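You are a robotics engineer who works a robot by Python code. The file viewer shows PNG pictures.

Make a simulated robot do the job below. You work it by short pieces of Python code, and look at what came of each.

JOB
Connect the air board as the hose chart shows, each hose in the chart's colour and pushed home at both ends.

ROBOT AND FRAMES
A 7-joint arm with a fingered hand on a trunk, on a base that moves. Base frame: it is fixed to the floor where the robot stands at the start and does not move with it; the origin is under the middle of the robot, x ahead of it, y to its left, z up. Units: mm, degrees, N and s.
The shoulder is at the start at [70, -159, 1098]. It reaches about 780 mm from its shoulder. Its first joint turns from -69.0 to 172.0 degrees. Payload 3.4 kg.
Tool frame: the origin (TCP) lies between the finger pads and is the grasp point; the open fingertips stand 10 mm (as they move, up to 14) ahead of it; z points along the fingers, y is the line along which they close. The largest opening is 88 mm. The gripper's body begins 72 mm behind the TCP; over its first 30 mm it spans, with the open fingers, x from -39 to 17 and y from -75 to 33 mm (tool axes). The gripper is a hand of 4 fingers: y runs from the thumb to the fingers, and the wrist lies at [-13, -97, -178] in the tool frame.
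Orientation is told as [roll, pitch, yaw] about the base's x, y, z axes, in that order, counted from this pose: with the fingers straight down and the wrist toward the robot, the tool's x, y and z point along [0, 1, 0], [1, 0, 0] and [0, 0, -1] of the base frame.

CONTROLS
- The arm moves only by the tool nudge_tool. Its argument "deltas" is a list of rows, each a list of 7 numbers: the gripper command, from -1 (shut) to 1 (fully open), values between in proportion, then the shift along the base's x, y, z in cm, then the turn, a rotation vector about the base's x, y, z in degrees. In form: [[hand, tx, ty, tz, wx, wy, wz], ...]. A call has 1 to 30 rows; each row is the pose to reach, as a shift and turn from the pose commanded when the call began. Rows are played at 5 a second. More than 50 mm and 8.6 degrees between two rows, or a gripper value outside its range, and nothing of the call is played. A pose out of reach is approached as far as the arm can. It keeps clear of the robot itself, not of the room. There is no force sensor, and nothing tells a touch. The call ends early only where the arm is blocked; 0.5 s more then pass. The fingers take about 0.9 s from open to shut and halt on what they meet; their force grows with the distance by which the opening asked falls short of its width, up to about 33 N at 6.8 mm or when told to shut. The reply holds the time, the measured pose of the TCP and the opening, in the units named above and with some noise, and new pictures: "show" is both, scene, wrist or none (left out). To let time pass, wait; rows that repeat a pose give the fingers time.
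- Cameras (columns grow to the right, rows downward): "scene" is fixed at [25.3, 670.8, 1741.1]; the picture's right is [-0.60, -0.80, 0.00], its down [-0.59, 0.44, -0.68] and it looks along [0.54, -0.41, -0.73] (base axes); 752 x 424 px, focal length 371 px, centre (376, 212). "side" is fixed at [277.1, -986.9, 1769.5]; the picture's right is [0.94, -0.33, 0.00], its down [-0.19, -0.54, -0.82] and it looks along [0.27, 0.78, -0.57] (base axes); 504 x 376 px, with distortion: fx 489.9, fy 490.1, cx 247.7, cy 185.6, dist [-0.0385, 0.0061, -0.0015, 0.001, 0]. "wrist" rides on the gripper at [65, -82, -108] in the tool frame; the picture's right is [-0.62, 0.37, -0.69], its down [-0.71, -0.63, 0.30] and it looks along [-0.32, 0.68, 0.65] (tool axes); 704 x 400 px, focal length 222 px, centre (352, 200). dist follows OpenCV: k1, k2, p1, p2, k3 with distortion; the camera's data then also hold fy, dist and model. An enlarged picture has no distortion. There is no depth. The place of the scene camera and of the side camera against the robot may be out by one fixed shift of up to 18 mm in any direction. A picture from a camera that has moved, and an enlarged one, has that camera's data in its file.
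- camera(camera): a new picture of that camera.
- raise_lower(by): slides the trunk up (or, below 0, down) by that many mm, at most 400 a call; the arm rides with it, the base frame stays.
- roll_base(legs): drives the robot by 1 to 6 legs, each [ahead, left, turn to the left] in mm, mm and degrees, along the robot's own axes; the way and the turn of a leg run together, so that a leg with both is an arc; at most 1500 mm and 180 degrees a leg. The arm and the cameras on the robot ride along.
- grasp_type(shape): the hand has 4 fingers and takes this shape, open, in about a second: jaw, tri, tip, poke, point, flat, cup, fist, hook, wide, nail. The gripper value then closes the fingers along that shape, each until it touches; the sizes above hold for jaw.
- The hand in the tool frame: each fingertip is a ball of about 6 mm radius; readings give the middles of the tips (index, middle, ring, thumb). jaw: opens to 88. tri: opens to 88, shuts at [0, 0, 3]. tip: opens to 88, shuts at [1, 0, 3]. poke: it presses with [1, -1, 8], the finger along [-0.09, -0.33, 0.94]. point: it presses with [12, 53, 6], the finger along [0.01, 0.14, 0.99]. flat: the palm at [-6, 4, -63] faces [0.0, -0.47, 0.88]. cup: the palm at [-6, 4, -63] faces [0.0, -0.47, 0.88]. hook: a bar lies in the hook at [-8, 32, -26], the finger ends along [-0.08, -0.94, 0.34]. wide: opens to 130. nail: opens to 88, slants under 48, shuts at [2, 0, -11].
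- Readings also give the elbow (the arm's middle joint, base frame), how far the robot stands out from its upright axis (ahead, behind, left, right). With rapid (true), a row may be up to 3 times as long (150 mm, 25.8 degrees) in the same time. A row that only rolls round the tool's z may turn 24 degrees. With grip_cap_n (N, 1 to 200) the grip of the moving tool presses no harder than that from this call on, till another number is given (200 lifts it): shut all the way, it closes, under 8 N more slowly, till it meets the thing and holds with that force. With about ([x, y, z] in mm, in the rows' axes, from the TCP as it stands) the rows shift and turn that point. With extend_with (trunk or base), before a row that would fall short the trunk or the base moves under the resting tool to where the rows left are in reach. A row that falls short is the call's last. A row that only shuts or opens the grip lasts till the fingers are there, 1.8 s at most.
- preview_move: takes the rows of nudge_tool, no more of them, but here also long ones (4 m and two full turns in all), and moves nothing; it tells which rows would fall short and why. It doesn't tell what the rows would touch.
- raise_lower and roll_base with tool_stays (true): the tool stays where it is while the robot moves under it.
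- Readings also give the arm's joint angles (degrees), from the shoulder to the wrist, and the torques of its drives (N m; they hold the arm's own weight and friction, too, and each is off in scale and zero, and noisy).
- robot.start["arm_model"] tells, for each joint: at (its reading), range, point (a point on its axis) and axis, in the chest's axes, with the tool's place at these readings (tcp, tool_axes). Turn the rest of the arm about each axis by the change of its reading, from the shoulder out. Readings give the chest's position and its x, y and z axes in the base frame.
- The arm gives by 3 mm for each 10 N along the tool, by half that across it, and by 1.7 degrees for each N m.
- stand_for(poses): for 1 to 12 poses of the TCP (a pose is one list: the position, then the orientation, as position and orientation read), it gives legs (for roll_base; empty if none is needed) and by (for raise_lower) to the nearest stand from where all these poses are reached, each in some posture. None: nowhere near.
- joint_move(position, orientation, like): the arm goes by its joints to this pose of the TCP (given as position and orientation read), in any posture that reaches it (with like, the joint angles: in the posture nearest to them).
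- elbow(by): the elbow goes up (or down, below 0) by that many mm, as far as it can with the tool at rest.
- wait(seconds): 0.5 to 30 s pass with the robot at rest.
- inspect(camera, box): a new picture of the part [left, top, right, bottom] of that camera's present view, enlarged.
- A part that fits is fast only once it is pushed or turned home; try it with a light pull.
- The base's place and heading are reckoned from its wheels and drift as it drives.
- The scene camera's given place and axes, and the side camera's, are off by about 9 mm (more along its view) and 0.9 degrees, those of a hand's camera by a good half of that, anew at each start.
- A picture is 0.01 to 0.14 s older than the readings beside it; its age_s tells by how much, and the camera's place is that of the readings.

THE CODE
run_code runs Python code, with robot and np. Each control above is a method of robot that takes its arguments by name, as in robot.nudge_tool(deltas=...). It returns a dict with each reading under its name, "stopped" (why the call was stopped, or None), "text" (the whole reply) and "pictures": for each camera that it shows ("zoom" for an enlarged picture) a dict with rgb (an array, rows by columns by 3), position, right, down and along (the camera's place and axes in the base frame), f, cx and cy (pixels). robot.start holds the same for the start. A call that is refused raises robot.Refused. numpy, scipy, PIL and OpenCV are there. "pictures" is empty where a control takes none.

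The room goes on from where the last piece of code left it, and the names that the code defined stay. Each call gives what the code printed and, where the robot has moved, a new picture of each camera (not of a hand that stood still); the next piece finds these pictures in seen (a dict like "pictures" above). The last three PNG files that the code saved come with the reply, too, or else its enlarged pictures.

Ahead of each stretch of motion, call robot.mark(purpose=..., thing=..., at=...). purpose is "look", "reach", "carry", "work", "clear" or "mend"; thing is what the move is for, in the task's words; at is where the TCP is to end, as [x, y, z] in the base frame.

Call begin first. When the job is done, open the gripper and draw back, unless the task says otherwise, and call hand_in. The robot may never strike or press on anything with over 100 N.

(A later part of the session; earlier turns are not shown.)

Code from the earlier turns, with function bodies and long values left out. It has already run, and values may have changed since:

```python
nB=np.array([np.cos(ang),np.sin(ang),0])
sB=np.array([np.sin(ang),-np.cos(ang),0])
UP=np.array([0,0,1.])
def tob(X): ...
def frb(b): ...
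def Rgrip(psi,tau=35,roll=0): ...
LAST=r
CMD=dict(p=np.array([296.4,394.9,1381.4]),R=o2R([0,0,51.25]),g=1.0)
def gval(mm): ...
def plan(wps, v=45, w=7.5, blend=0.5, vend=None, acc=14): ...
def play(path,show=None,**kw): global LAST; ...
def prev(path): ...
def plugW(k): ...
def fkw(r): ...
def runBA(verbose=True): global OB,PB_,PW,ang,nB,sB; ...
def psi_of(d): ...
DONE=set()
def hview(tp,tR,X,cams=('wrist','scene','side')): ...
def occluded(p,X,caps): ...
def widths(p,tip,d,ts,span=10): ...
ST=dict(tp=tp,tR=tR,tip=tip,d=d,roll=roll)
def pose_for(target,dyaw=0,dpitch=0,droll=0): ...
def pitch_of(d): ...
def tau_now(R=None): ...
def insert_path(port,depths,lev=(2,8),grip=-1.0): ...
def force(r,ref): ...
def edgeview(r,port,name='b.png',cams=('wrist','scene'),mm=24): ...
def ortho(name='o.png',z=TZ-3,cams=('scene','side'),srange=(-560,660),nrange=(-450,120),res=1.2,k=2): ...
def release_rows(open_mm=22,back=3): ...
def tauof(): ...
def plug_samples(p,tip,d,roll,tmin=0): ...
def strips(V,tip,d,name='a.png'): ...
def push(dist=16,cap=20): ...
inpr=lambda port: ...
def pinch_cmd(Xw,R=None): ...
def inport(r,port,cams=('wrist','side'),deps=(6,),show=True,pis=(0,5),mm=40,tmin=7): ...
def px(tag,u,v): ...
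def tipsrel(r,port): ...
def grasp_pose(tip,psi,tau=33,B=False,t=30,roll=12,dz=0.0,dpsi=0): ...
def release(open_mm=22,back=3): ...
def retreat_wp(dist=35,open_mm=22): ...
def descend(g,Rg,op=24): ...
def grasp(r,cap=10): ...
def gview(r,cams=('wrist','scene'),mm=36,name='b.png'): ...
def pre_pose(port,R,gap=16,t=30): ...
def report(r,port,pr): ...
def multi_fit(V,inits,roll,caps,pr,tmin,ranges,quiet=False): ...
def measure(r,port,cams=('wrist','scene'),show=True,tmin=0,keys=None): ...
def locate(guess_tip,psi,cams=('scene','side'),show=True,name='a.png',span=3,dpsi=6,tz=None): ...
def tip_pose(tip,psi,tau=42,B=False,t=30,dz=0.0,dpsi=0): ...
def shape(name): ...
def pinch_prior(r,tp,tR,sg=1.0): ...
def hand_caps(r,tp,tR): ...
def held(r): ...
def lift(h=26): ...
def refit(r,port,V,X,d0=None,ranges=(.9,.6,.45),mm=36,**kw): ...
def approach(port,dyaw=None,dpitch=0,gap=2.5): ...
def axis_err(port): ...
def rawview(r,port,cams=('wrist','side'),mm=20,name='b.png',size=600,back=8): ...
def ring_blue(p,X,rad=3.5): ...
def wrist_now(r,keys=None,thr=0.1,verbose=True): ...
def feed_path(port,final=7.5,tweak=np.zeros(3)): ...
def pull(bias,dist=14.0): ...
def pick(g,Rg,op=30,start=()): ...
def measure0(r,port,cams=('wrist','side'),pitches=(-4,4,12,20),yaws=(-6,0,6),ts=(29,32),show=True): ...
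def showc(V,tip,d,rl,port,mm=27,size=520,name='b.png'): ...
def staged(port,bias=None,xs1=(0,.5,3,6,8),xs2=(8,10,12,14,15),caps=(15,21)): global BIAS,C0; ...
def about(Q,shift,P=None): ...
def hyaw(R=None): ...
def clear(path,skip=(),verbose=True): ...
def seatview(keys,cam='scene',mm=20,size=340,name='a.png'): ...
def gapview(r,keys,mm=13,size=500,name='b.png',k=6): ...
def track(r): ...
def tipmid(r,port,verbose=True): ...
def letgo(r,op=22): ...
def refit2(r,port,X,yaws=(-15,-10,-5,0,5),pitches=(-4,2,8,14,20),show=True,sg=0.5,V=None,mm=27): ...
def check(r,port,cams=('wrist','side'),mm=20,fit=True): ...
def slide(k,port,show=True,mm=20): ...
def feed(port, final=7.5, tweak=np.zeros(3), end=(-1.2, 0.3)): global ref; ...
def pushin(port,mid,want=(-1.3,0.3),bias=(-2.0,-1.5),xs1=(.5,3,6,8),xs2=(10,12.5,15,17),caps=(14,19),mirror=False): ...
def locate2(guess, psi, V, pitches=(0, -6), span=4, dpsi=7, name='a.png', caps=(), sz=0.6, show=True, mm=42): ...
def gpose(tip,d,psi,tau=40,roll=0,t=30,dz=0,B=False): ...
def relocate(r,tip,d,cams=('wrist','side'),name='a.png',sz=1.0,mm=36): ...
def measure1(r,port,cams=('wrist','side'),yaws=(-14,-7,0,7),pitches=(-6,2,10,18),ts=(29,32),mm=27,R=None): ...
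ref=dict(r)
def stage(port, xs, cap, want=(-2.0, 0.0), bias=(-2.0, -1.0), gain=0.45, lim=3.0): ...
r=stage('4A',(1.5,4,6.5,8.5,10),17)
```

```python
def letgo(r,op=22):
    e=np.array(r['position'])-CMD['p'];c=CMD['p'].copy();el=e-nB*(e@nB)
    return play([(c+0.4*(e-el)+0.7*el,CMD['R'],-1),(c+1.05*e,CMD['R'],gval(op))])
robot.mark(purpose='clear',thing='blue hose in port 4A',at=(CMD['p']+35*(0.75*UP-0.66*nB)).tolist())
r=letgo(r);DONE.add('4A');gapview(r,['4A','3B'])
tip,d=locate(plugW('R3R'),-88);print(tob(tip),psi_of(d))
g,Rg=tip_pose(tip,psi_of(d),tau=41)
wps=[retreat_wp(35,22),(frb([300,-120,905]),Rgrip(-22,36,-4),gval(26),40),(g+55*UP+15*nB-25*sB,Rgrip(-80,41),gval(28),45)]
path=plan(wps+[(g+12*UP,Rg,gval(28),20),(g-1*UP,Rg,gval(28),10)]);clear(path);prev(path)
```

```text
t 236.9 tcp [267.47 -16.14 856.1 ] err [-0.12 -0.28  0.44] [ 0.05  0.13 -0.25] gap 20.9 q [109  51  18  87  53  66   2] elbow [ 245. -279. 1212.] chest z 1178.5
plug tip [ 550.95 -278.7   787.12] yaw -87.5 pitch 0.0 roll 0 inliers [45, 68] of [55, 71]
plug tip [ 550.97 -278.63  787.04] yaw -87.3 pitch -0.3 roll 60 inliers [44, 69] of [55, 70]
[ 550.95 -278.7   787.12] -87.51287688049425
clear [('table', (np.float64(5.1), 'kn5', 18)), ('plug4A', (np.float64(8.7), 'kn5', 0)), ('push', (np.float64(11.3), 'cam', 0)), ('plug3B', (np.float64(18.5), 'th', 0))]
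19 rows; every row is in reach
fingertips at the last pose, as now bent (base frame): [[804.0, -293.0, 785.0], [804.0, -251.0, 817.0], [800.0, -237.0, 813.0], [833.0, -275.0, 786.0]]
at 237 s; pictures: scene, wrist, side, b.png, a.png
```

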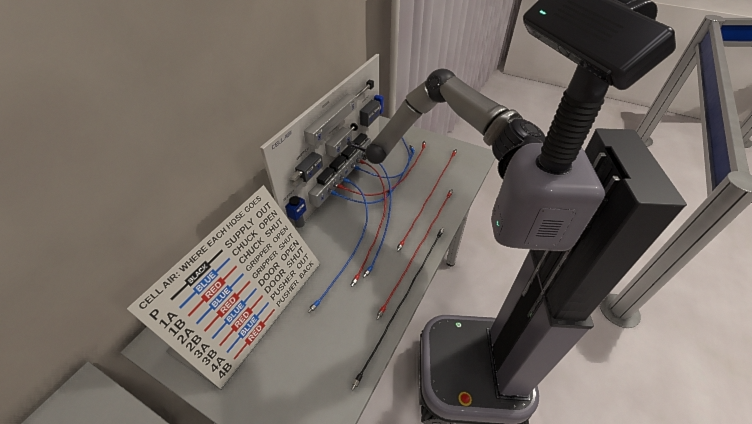

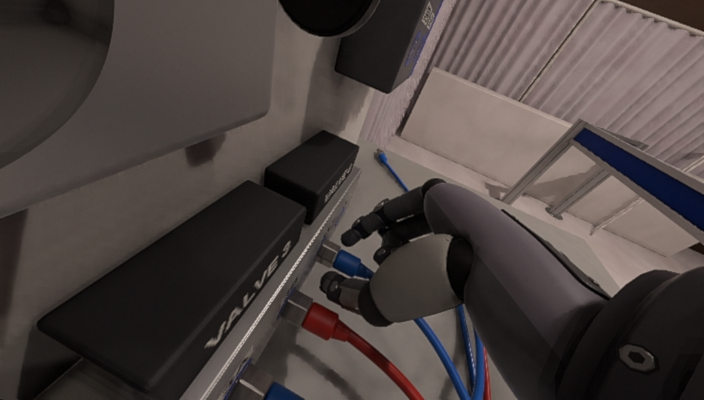

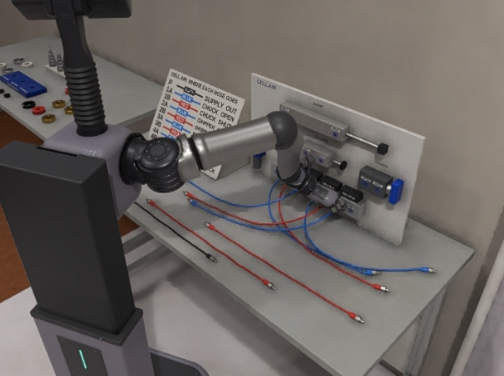

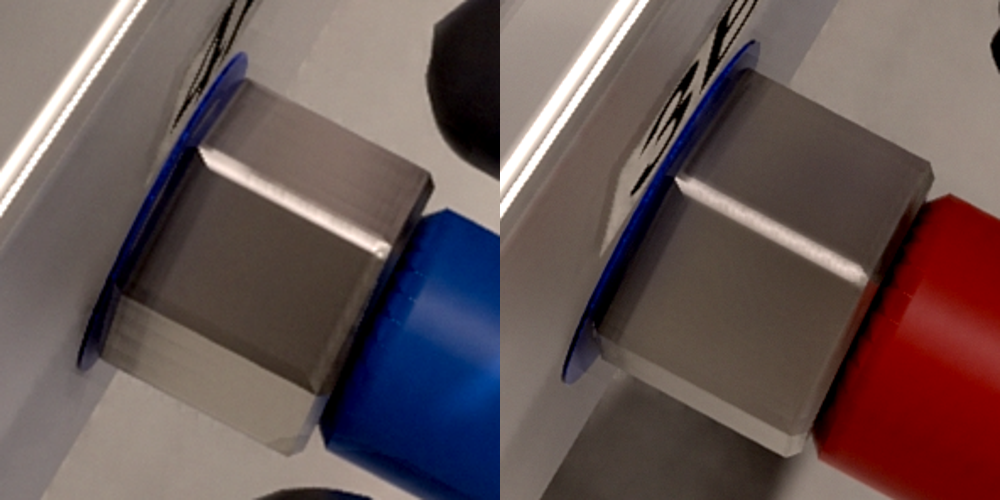

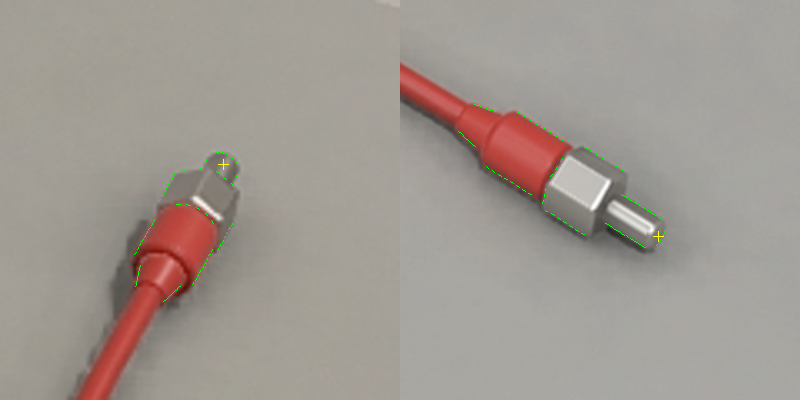

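```python
robot.mark(purpose='reach',thing='red hose for 4B to PUSHER BACK',at=g.tolist())
r,ok=pick(g-0.5*UP,Rg,op=28,start=wps);print(ok)
tp,tR=wrist_now(r);print('tips z',(tp+np.array(r['fingertips'])@tR.T)[[0,3],2])
if ok:
    Rp=Rgrip(0,33,-8);pp_=pre_pose('4B',Rp,17,30)-2*sB
    robot.mark(purpose='carry',thing='red hose to port 4B',at=pp_.tolist())
    r=lift(28)
    path=plan([(frb([490,-215,860]),Rgrip(-62,38,-2),-1),(frb([400,-135,878]),Rgrip(-30,35,-5),-1),(frb([322,-88,870]),Rgrip(-6,33,-7),-1),(pp_,Rp,-1,18)],v=28,w=6.5);clear(path);prev(path)
```

```text
t 241.1 tcp [ 517.27 -282.74  789.  ] err [-1.03 -1.62  0.59] [ 0.09  0.05 -0.12] gap 27.6 q [162 104 -20  69  60  95  26] elbow [ 373. -418. 1104.] chest z 1183.6
t 242.4 tcp [ 517.18 -282.7   788.7 ] err [-1.12 -1.58  0.29] [-0.04 -0.14 -0.12] gap 7.3 q [162 104 -20  68  60  95  26] elbow [ 371. -417. 1106.] chest z 1183.4
[[1.2, 10.0, 4.0], [-7.4, -2.9, -41.7], [-21.0, -5.6, -48.8], [0.8, -12.3, 3.7]]
True
ports [] corr [0. 0. 0.] res -1.0
tips z [786.81 786.8 ]
t 243.7 tcp [ 517.53 -281.98  814.7 ] err [-0.77 -0.86 -1.71] [ 0.18 -0.13 -0.12] gap 9.4 q [153  96 -17  74  69  92  28] elbow [ 376. -408. 1140.] chest z 1183.0
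[1.2, 10.0, 4.0] [0.9, -13.1, 2.6] True
clear [('plug4A', (np.float64(23.3), 'th', 17)), ('table', (np.float64(36.6), 'kn5', 0)), ('plug3B', (np.float64(37.9), 'th', 17)), ('push', (np.float64(41.2), 'cam', 17))]
18 rows; every row is in reach
fingertips at the last pose, as now bent (base frame): [[937.0, 5.0, 853.0], [899.0, 6.0, 889.0], [885.0, 1.0, 887.0], [927.0, 25.0, 852.0]]
at 244 s; pictures: scene, wrist, side
```

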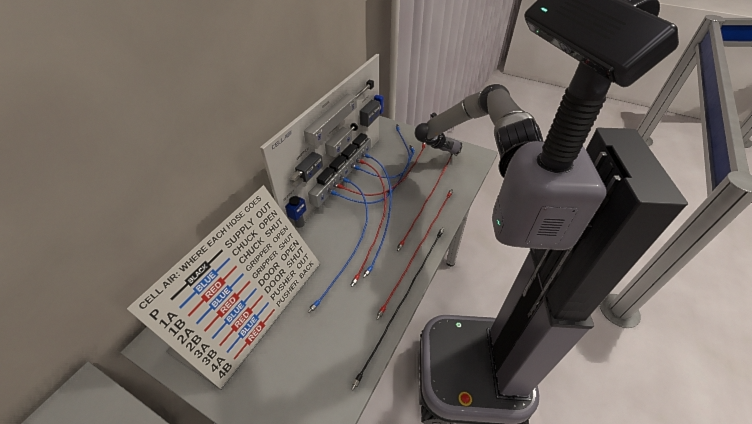

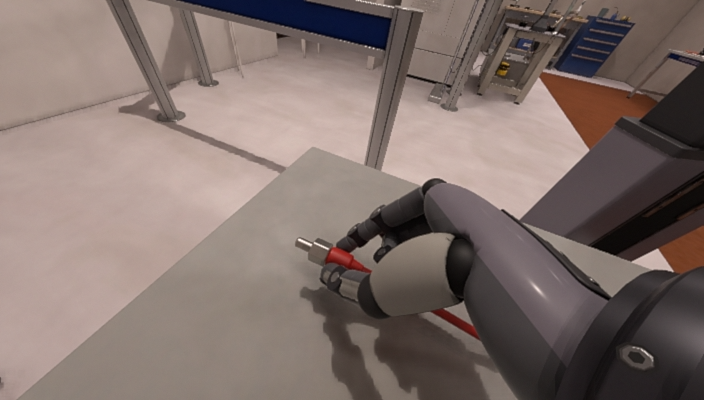

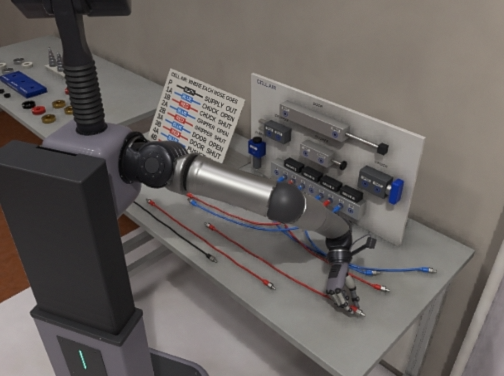

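```python
r=play(path);print(held(r),r['fingertips'])
measure1(r,'4B',cams=('wrist','side','scene'))
```

```text
t 247.7 tcp [302.6  -49.42 854.4 ] err [-0.32  0.43 -0.75] [0.14 0.18 0.15] gap 7.6 q [117  58  10  96  46  66   5] elbow [ 280. -299. 1223.] chest z 1180.3
True [[1.2, 10.0, 4.0], [-7.0, -3.2, -46.3], [-20.6, -4.8, -52.2], [1.0, -12.7, 2.6]]
ports [('4B', 0.48), ('CO', 0.45), ('CS', 0.46)] corr [-0.29 -0.22 -0.28] res 0.3
plug tip [301.84 -17.24 852.79] yaw -2.2 pitch 1.9 roll -6 inliers [55, 0, 39] of [55, 0, 42]
plug tip [301.92 -17.27 852.66] yaw -2.5 pitch 1.7 roll -7 inliers [56, 0, 37] of [56, 0, 42]
t 30.5 off [ 0.17  0.17 -0.3 ] radial-10.8 [-0.81  0.18 -0.25] tau 33.0 | tip - port (s,n,z) [ -0.97 -17.24   0.52]
at 248 s; pictures: scene, wrist, side, b.png
```

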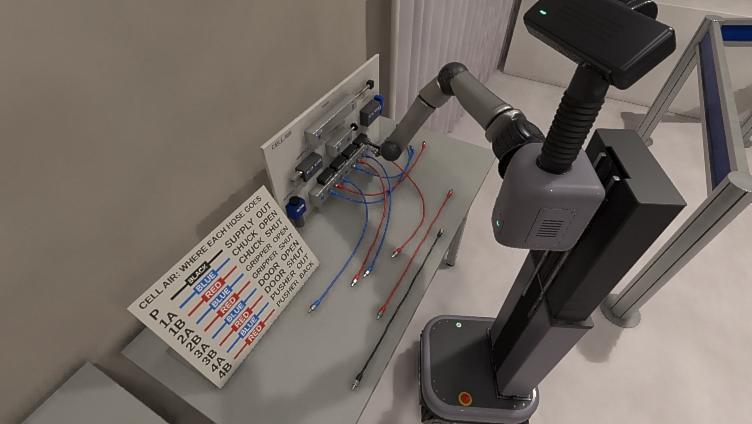

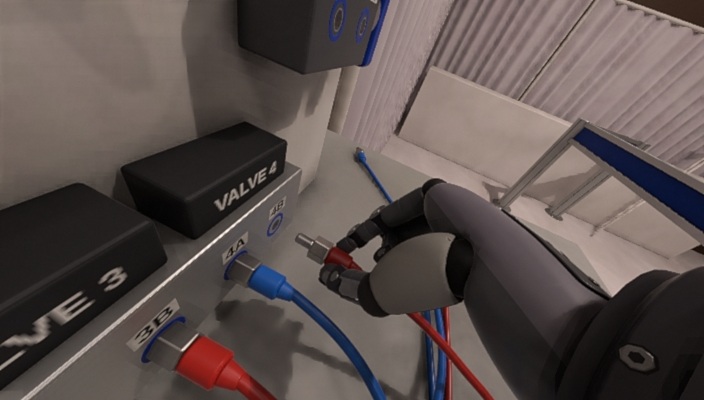

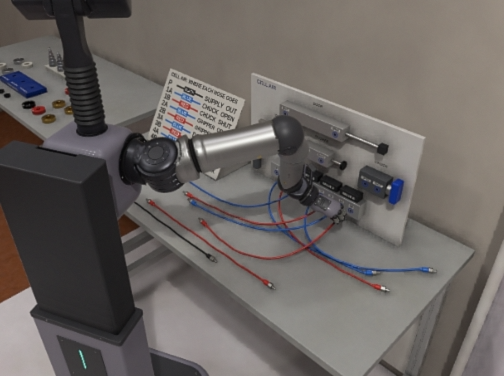

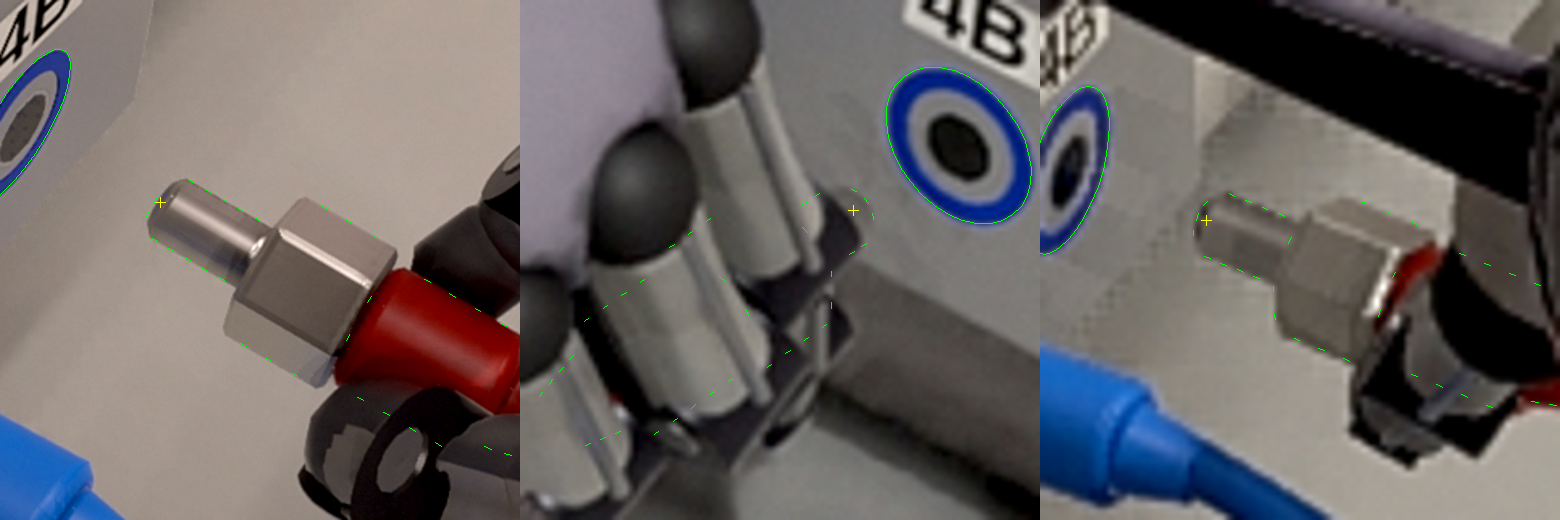

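```python
r=approach('4B',dyaw=0);check(r,'4B',cams=('wrist','side','scene'))
```

```text
t 248.7 tcp [302.76 -35.02 853.9 ] err [-1.03  0.1  -0.64] [0.14 0.18 0.15] gap 5.6 q [115  57  11  91  48  64   3] elbow [ 275. -295. 1221.] chest z 1180.3
tracked [ 0.03 -2.14  0.17] [0.11 0.24]
plug tip [302.55  -2.01 852.58] yaw -1.6 pitch 1.9 roll -4 inliers [57, 0, 39] of [57, 0, 39]
plug tip [302.54  -2.02 852.59] yaw -1.7 pitch 1.8 roll -4 inliers [57, 0, 39] of [57, 0, 40]
fitted  [-0.26 -2.01  0.31] [-0.2   0.37]
at 249 s; pictures: scene, wrist, side, b.png
```

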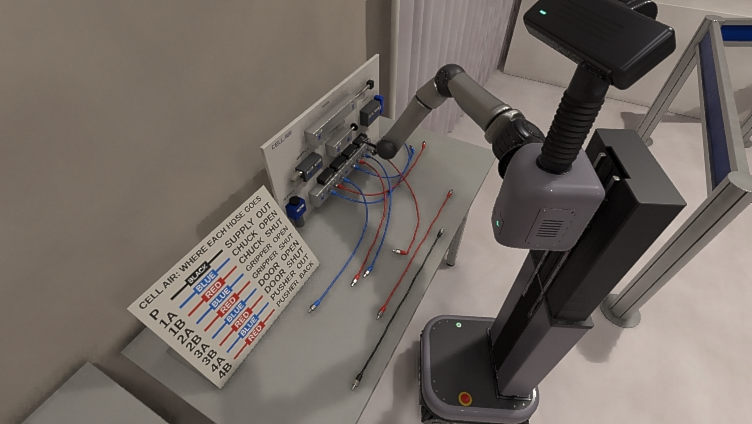

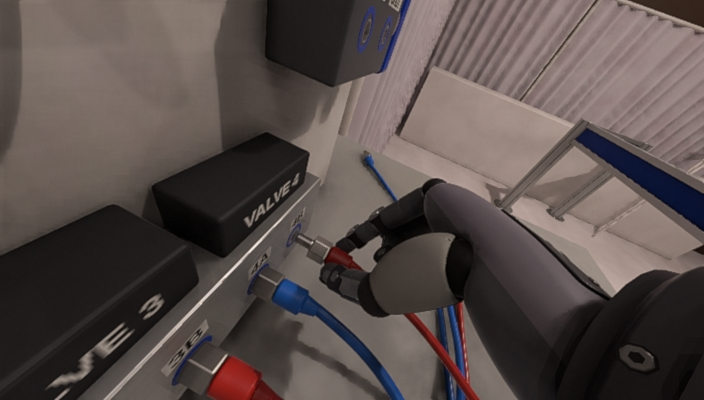

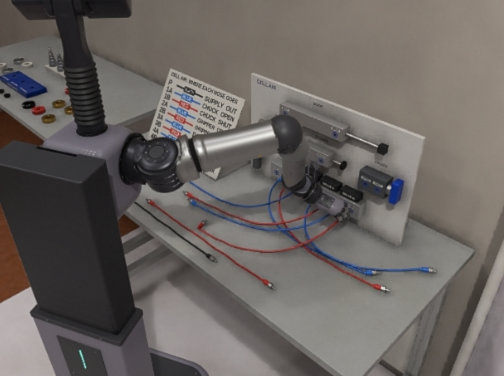

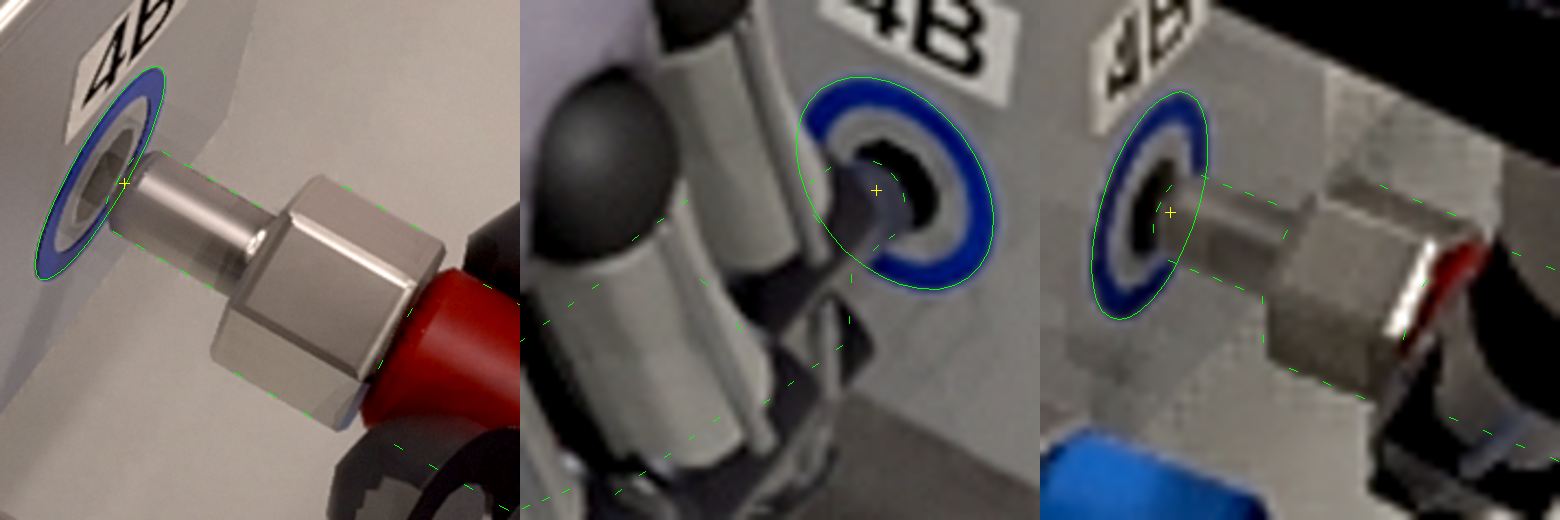

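```python
def depth(port): return (ST['tip']-PW[port])@nB
def insert(port,what,cams=('wrist','scene'),tweak=np.zeros(3),bias=(-2.0,-1.0),want=(-2.0,0.0),fed=False):
    global ref
    if not fed:
        robot.mark(purpose='work',thing=what,at=(CMD['p']+17*nB).tolist())
        ref=dict(LAST);r=play(feed_path(port,tweak=tweak));print('F',force(r,ref),r['fingertips'][0],r['fingertips'][3])
        inport(r,port,cams=cams,deps=(3,5),pis=(-3,3,9),mm=30,tmin=4)
        if depth(port)<2.8 or abs(pitch_of(ST['d']))>6.5 or abs(psi_of(ST['d']))>7: print('CHECK');return r
    r=stage(port,(.5,3,5.5,7.5),13,want=want,bias=bias)
    inport(r,port,cams=cams,deps=(5,7,9,11),pis=(-2,4),mm=30,tmin=10)
    if depth(port)<5.5 or abs(force(r,ref)[2])>3.5 or abs(pitch_of(ST['d']))>7 or abs(psi_of(ST['d']))>8: print('CHECK');return r
    x=min(10,3.5+1.3*(12-depth(port))+0.5*max(0,11.5-force(r,ref)[1]))
    r=stage(port,x*np.array([.15,.4,.65,.85,1]),17,want=want,bias=bias);tipmid(r,port);gapview(r,[port],name='a.png');return r
r=insert('4B','red hose into port 4B')
```

```text
t 250.2 tcp [306.52 -28.95 854.8 ] err [ 1.61 -3.31 -0.47] [ 0.18  0.31 -0.16] gap 6.4 q [114  56  12  89  49  63   2] elbow [ 268. -296. 1219.] chest z 1179.2
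F [-0.12  4.15  0.57] [1.2, 10.0, 4.0] [-0.2, -12.2, 2.7]
ports [('4B', 0.25), ('CO', 0.45), ('CS', 0.34)] corr [-0.63 -0.29  0.14] res 0.1
plug tip [302.74   3.7  852.25] yaw 1.4 pitch -0.6 roll 50 inliers [55, 20] of [56, 25]
plug tip [302.71   3.66 852.28] yaw 1.4 pitch -0.5 roll 49 inliers [53, 21] of [55, 25]
tips rel port [ 12.61 -24.99   1.54] [ -9.44 -26.86  -1.11] tool err [ 0.23 -2.53 -0.12]
t 251.5 tcp [303.87 -21.86 854.7 ] err [ 1.47 -3.72  0.19] [ 0.05  0.35 -0.28] gap 5.9 q [112  55  13  87  50  62   2] elbow [ 265. -289. 1215.] chest z 1178.2
steer [-1.5 -0.3] F [-0.69 10.05 -0.58] [1.2, 10.0, 4.0] [-0.8, -10.9, 1.3]
ports [('4B', 0.17), ('CO', 0.39), ('CS', 0.28)] corr [-0.61 -0.23 -0.05] res 0.3
plug tip [302.58   7.75 851.99] yaw -2.2 pitch -1.5 roll 45 inliers [38, 12] of [39, 16]
plug tip [303.53   6.93 851.03] yaw -3.0 pitch -1.9 roll 51 inliers [40, 10] of [41, 10]
tips rel port [ 11.18 -20.62   0.45] [ -9.7 -23.7  -1.2] tool err [ 1.3  -5.62 -0.46]
t 252.8 tcp [303.11 -16.14 854.4 ] err [ 1.91 -7.75  1.23] [ 0.05  0.35 -0.38] gap 5.8 q [110  54  14  85  52  61   0] elbow [ 262. -286. 1213.] chest z 1179.2
steer [ 0.1 -0.7] F [-0.32 16.79 -3.82] [1.2, 10.0, 4.0] [-1.6, -10.1, 2.0]
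index [ 10.77 -14.22   0.15] thumb [ -9.19 -17.56  -2.4 ] mid [  0.79 -15.89  -1.13]
at 253 s; pictures: scene, wrist, side, b.png, a.png
```

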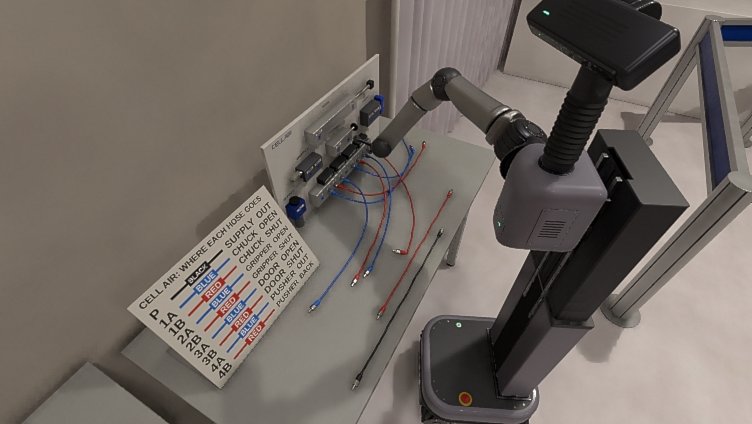

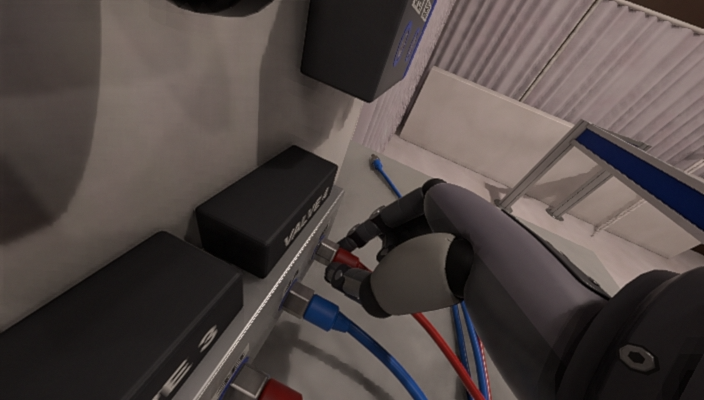

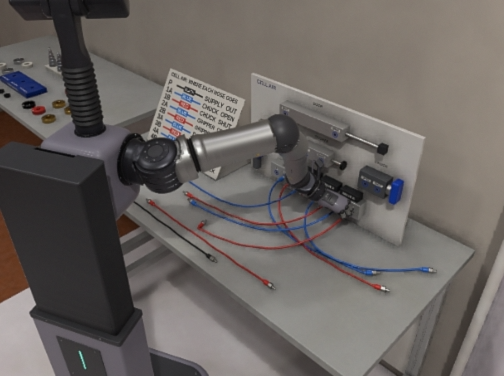

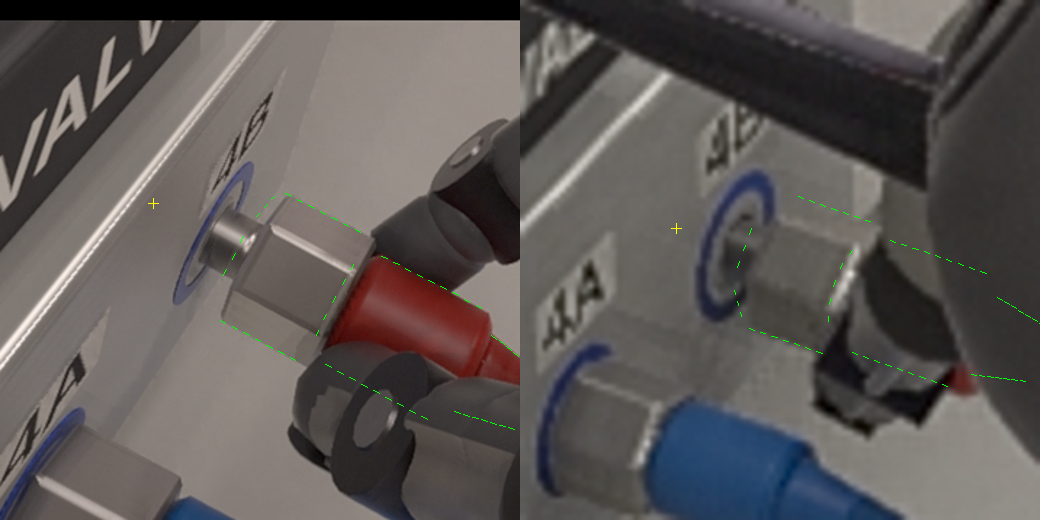

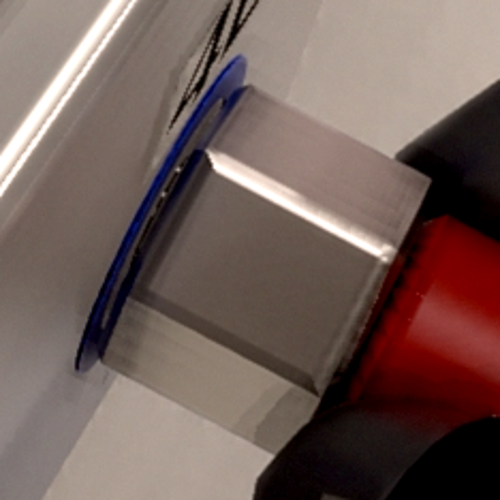

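```python
c=CMD['p'].copy();r=play([(c+k*(2.5*nB+1.6*UP-0.7*sB),CMD['R'],-1) for k in(.6,1)]);print(force(r,ref));gapview(r,['4B','4A'],name='a.png')
```

```text
t 253.5 tcp [302.62 -15.56 854.2 ] err [ 2.11 -9.67 -0.57] [-0.04  0.31 -0.38] gap 5.7 q [110  54  14  84  52  61   0] elbow [ 260. -285. 1211.] chest z 1179.1
[-0.42 19.96 -2.31]
at 254 s; pictures: scene, wrist, side, a.png
```

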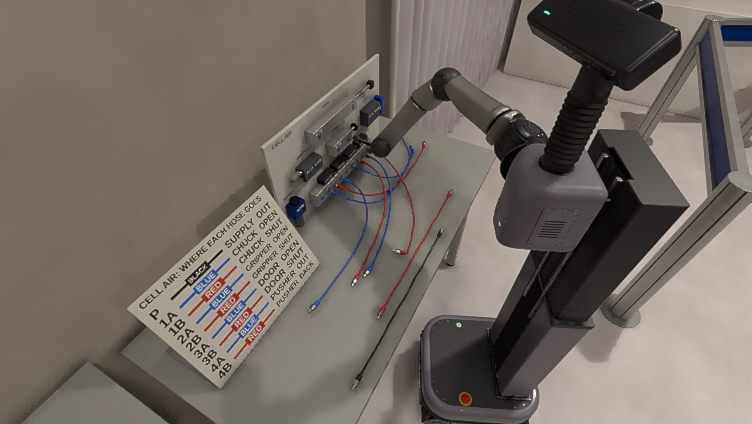

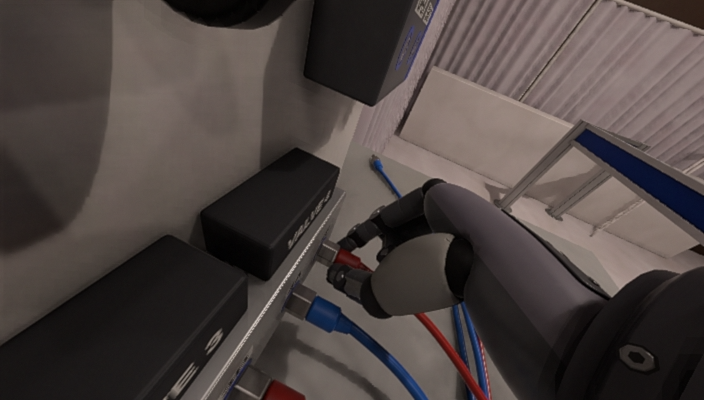

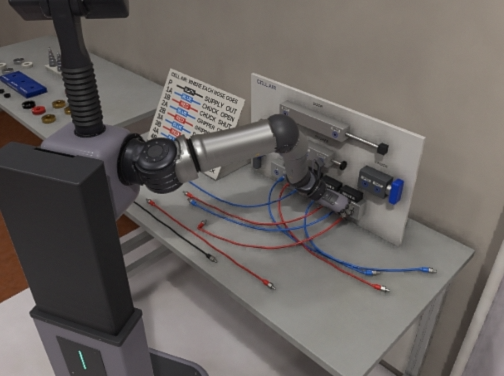

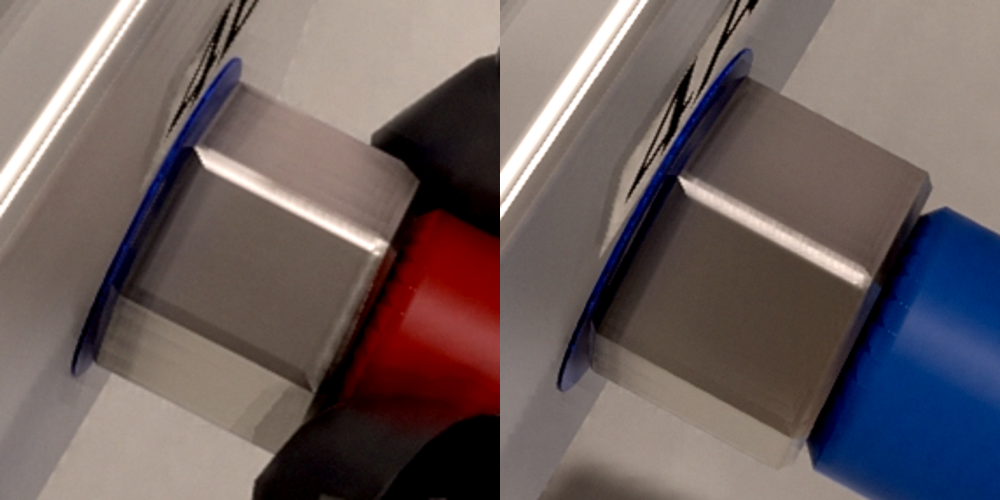

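```python
robot.mark(purpose='clear',thing='red hose in port 4B',at=(CMD['p']+35*(0.75*UP-0.66*nB)).tolist())
r=letgo(r);DONE.add('4B');gapview(r,['4B','4A'])
tip,d=locate(plugW('R4R'),-90);print(tob(tip),psi_of(d))
ortho(srange=(-480,660),res=1.1)
g,Rg=tip_pose(tip,psi_of(d),tau=41,dz=-0.5)
wps=[retreat_wp(35,22),(frb([298,-130,905]),Rgrip(-22,36,-4),gval(26),40),(g+55*UP+25*nB,Rgrip(-80,41),gval(28),45)]
path=plan(wps+[(g+12*UP,Rg,gval(28),20),(g-0.5*UP,Rg,gval(28),10)]);clear(path);prev(path)
```

```text
t 255.1 tcp [302.48 -15.61 854.2 ] err [-0.24  0.44  0.03] [0.23 0.22 0.15] gap 22.2 q [112  55  13  86  51  62   1] elbow [ 262. -288. 1217.] chest z 1179.7
plug tip [ 316.26 -350.42  787.38] yaw -89.7 pitch 0.6 roll -2 inliers [51, 61] of [62, 63]
plug tip [ 316.29 -350.34  787.24] yaw -89.5 pitch 0.1 roll 59 inliers [50, 60] of [61, 63]
[ 316.26 -350.42  787.38] -89.74067956413225
clear [('table', (np.float64(5.1), 'kn5', 18)), ('plug4B', (np.float64(7.2), 'kn5', 0)), ('push', (np.float64(11.4), 'cam', 0)), ('plug4A', (np.float64(16.8), 'th', 0))]
19 rows; every row is in reach
fingertips at the last pose, as now bent (base frame): [[636.0, -113.0, 786.0], [639.0, -73.0, 814.0], [636.0, -59.0, 810.0], [668.0, -97.0, 786.0]]
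at 255 s; pictures: scene, wrist, side, b.png, a.png, o.png
```

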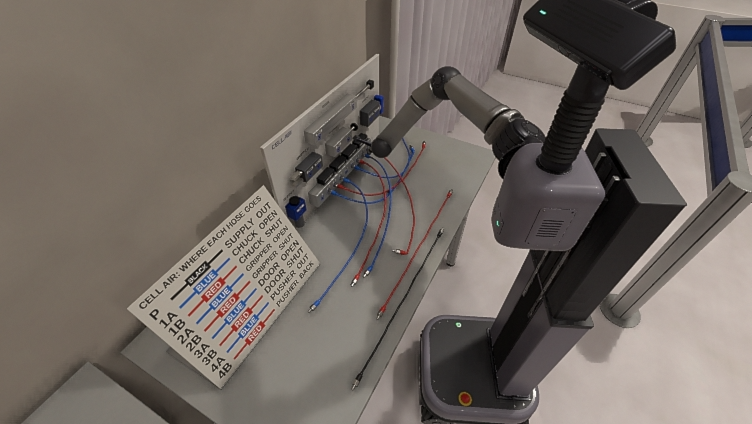

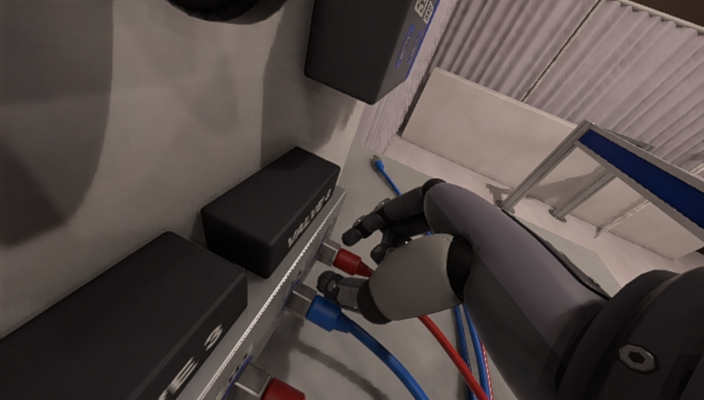

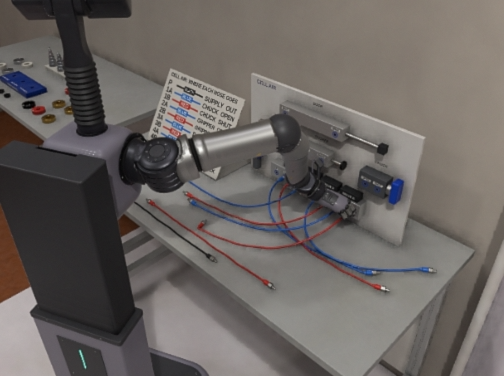

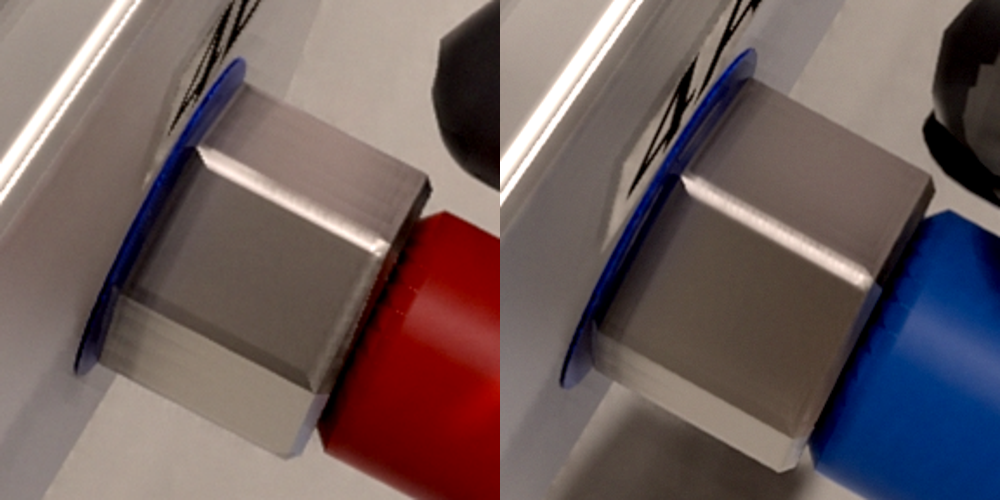

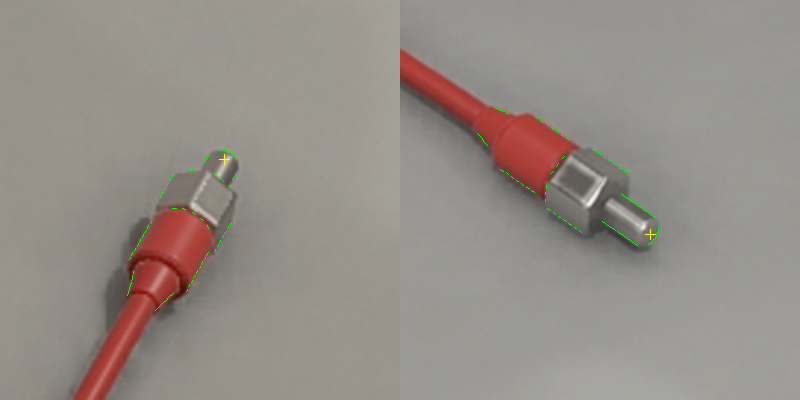

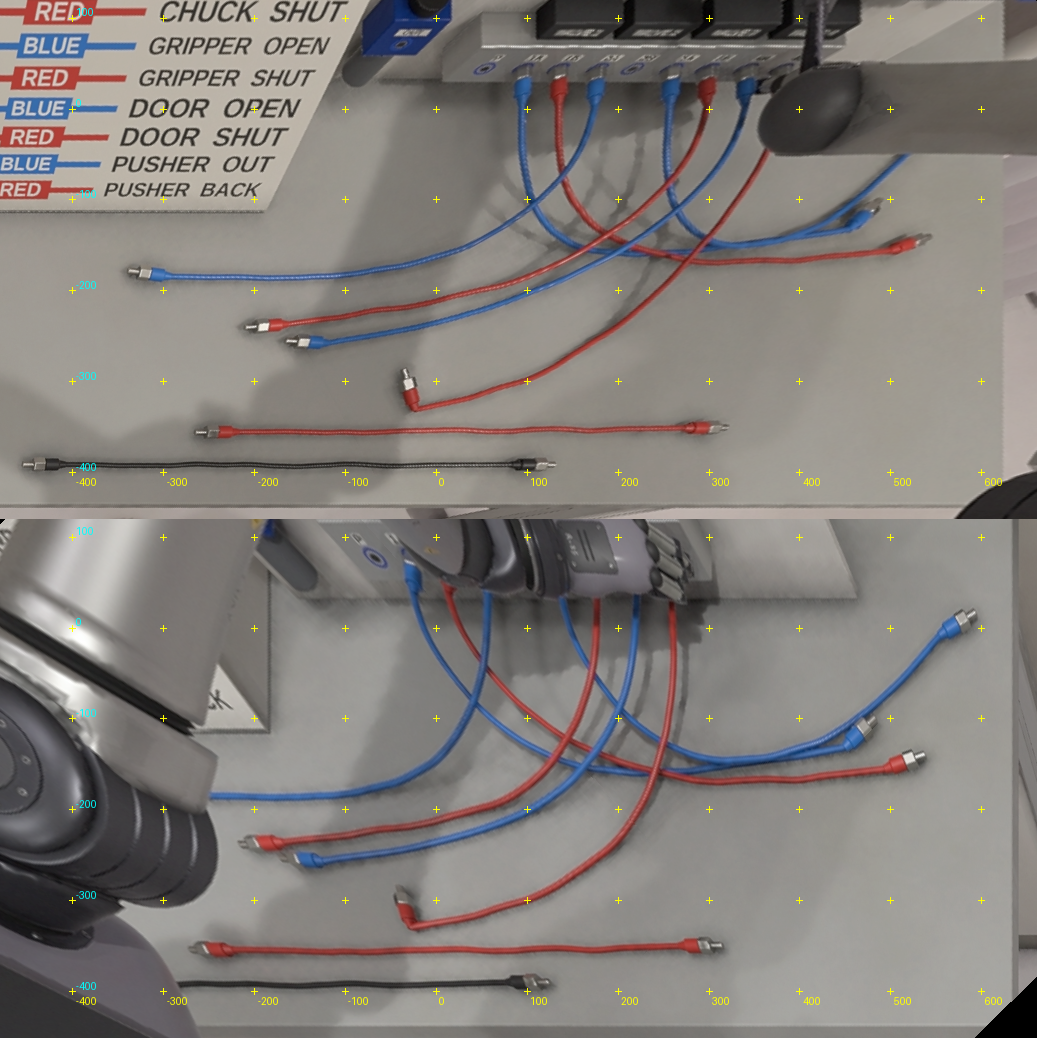

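```python
robot.mark(purpose='reach',thing='red hose for 2B to GRIPPER SHUT',at=g.tolist())
r,ok=pick(g,Rg,op=28,start=wps);print(ok)
tp,tR=wrist_now(r);print('tips z',(tp+np.array(r['fingertips'])@tR.T)[[0,3],2])
if ok:
    Rp=Rgrip(0,33,-8);pp_=pre_pose('2B',Rp,17,30)-2*sB
    robot.mark(purpose='carry',thing='red hose to port 2B',at=pp_.tolist())
    r=lift(28)
    path=plan([(frb([262,-280,868]),Rgrip(-62,38,-2),-1),(frb([205,-180,893]),Rgrip(-30,35,-5),-1),(frb([157,-95,882]),Rgrip(-6,33,-7),-1),(pp_,Rp,-1,18)],v=28,w=6.5);clear(path);prev(path)
    if held(r):
        r=play(path);print(held(r),r['fingertips'])
        measure1(r,'2B',cams=('wrist','side','scene'))
```

```text
t 259.4 tcp [ 281.66 -352.93  789.5 ] err [-1.89 -1.36  1.09] [-0.31 -0.04  0.  ] gap 26.4 q [ 95  64  24 107  96  80  76] elbow [ 294. -304. 1170.] chest z 1183.3
t 260.6 tcp [ 282.97 -354.8   790.1 ] err [-0.58 -3.23  1.69] [-0.49  0.09  0.  ] gap 5.9 q [ 95  64  24 107  97  80  75] elbow [ 296. -309. 1170.] chest z 1182.7
[[0.0, 10.9, 3.7], [-6.5, -3.7, -40.1], [-21.1, -6.0, -47.0], [1.7, -9.8, 3.0]]
True
ports [] corr [0. 0. 0.] res -1.0
tips z [787.65 789.18]
t 262.5 tcp [ 283.85 -353.23  815.  ] err [ 0.31 -1.66 -1.41] [ 0.13 -0.05 -0.1 ] gap 6.2 q [103  70  22 112  94  86  76] elbow [ 317. -325. 1178.] chest z 1180.1
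[0.0, 10.9, 3.7] [0.0, -11.5, 2.8] True
clear [('plug2A', (np.float64(23.3), 'th', 17)), ('plug3A', (np.float64(26.8), 'kn2', 17)), ('table', (np.float64(37.0), 'kn5', 0)), ('plug1B', (np.float64(37.9), 'th', 17))]
18 rows; every row is in reach
fingertips at the last pose, as now bent (base frame): [[871.0, 140.0, 853.0], [832.0, 142.0, 890.0], [818.0, 137.0, 887.0], [860.0, 159.0, 851.0]]
t 266.6 tcp [150.37 -49.57 853.3 ] err [-0.65  0.28 -1.81] [0.09 0.04 0.06] gap 5.4 q [105  38  25  93  61  77  11] elbow [ 182. -263. 1215.] chest z 1179.8
True [[0.0, 10.9, 3.7], [-6.6, -2.7, -46.6], [-21.8, -5.1, -52.6], [0.8, -10.4, 2.6]]
ports [('2B', 0.49), ('CO', 0.27), ('CS', 0.21)] corr [ 0.43  0.02 -0.16] res 0.4
plug tip [154.8  -16.53 851.14] yaw -6.7 pitch -0.7 roll -4 inliers [62, 11, 17] of [63, 11, 18]
plug tip [154.85 -16.48 851.08] yaw -6.7 pitch -0.7 roll -4 inliers [62, 11, 16] of [63, 12, 17]
t 30.5 off [-0.02  2.38 -0.46] radial-10.8 [-0.33  0.46 -0.44] tau 33.0 | tip - port (s,n,z) [  3.91 -16.53  -1.09]
at 267 s; pictures: scene, wrist, side, b.png
```

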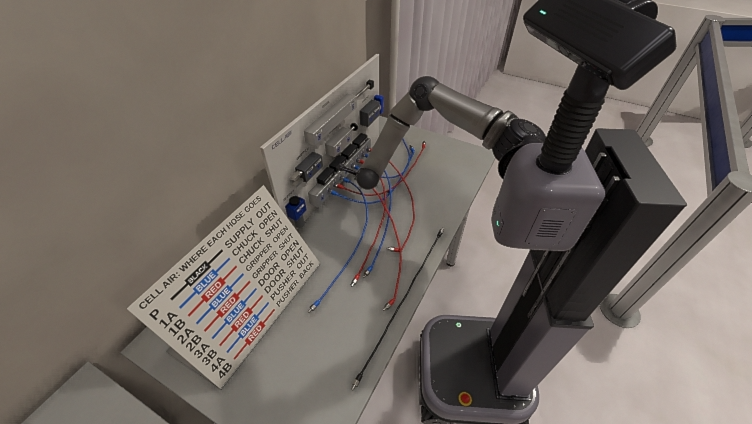

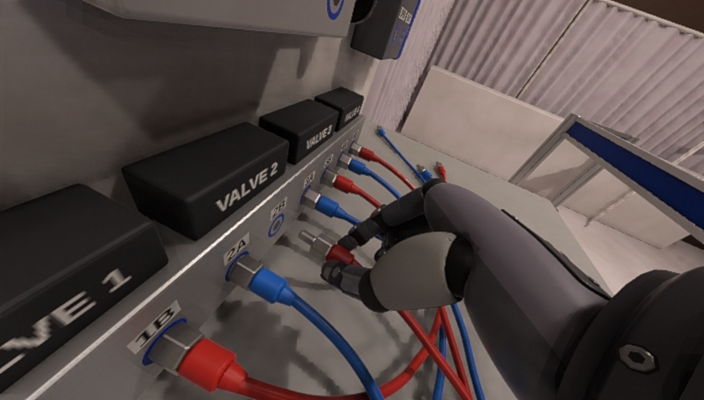

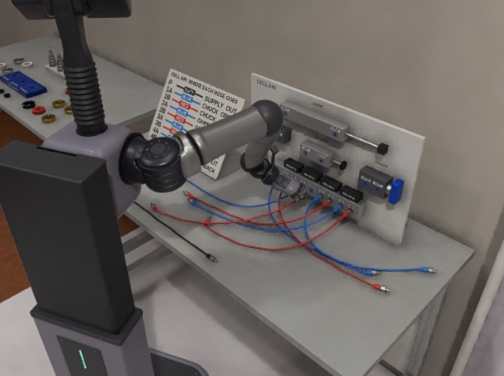

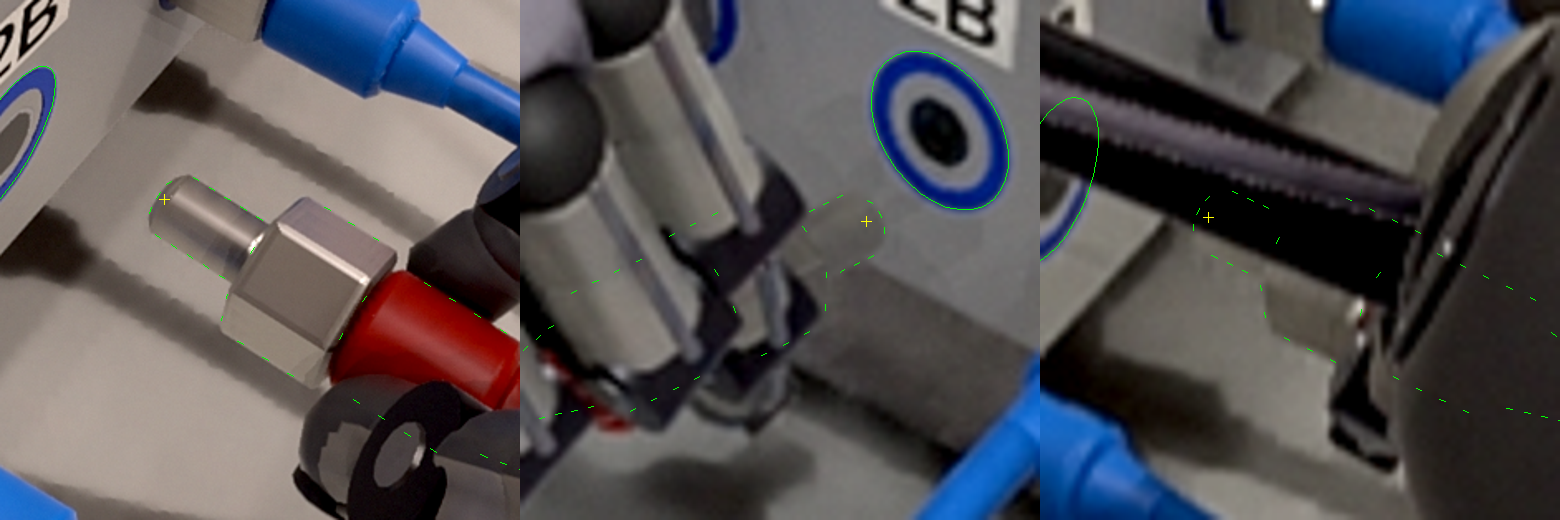

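```python
r=approach('2B',dyaw=0);check(r,'2B',cams=('wrist','side'))
```

```text
t 268.5 tcp [147.53 -34.7  855.6 ] err [ 0.72  1.12 -0.63] [ 0.04 -0.09  0.08] gap 5.4 q [104  37  26  89  62  76   9] elbow [ 175. -258. 1210.] chest z 1179.8
tracked [ 0.33 -2.4   0.76] [0.61 0.73]
plug tip [151.08  -2.34 853.35] yaw -6.6 pitch -0.1 roll -3 inliers [61, 11] of [62, 12]
plug tip [151.08  -2.33 853.35] yaw -6.6 pitch -0.1 roll -3 inliers [60, 11] of [62, 12]
fitted  [ 0.18 -2.34  1.12] [0.45 1.11]
at 269 s; pictures: scene, wrist, side, b.png
```

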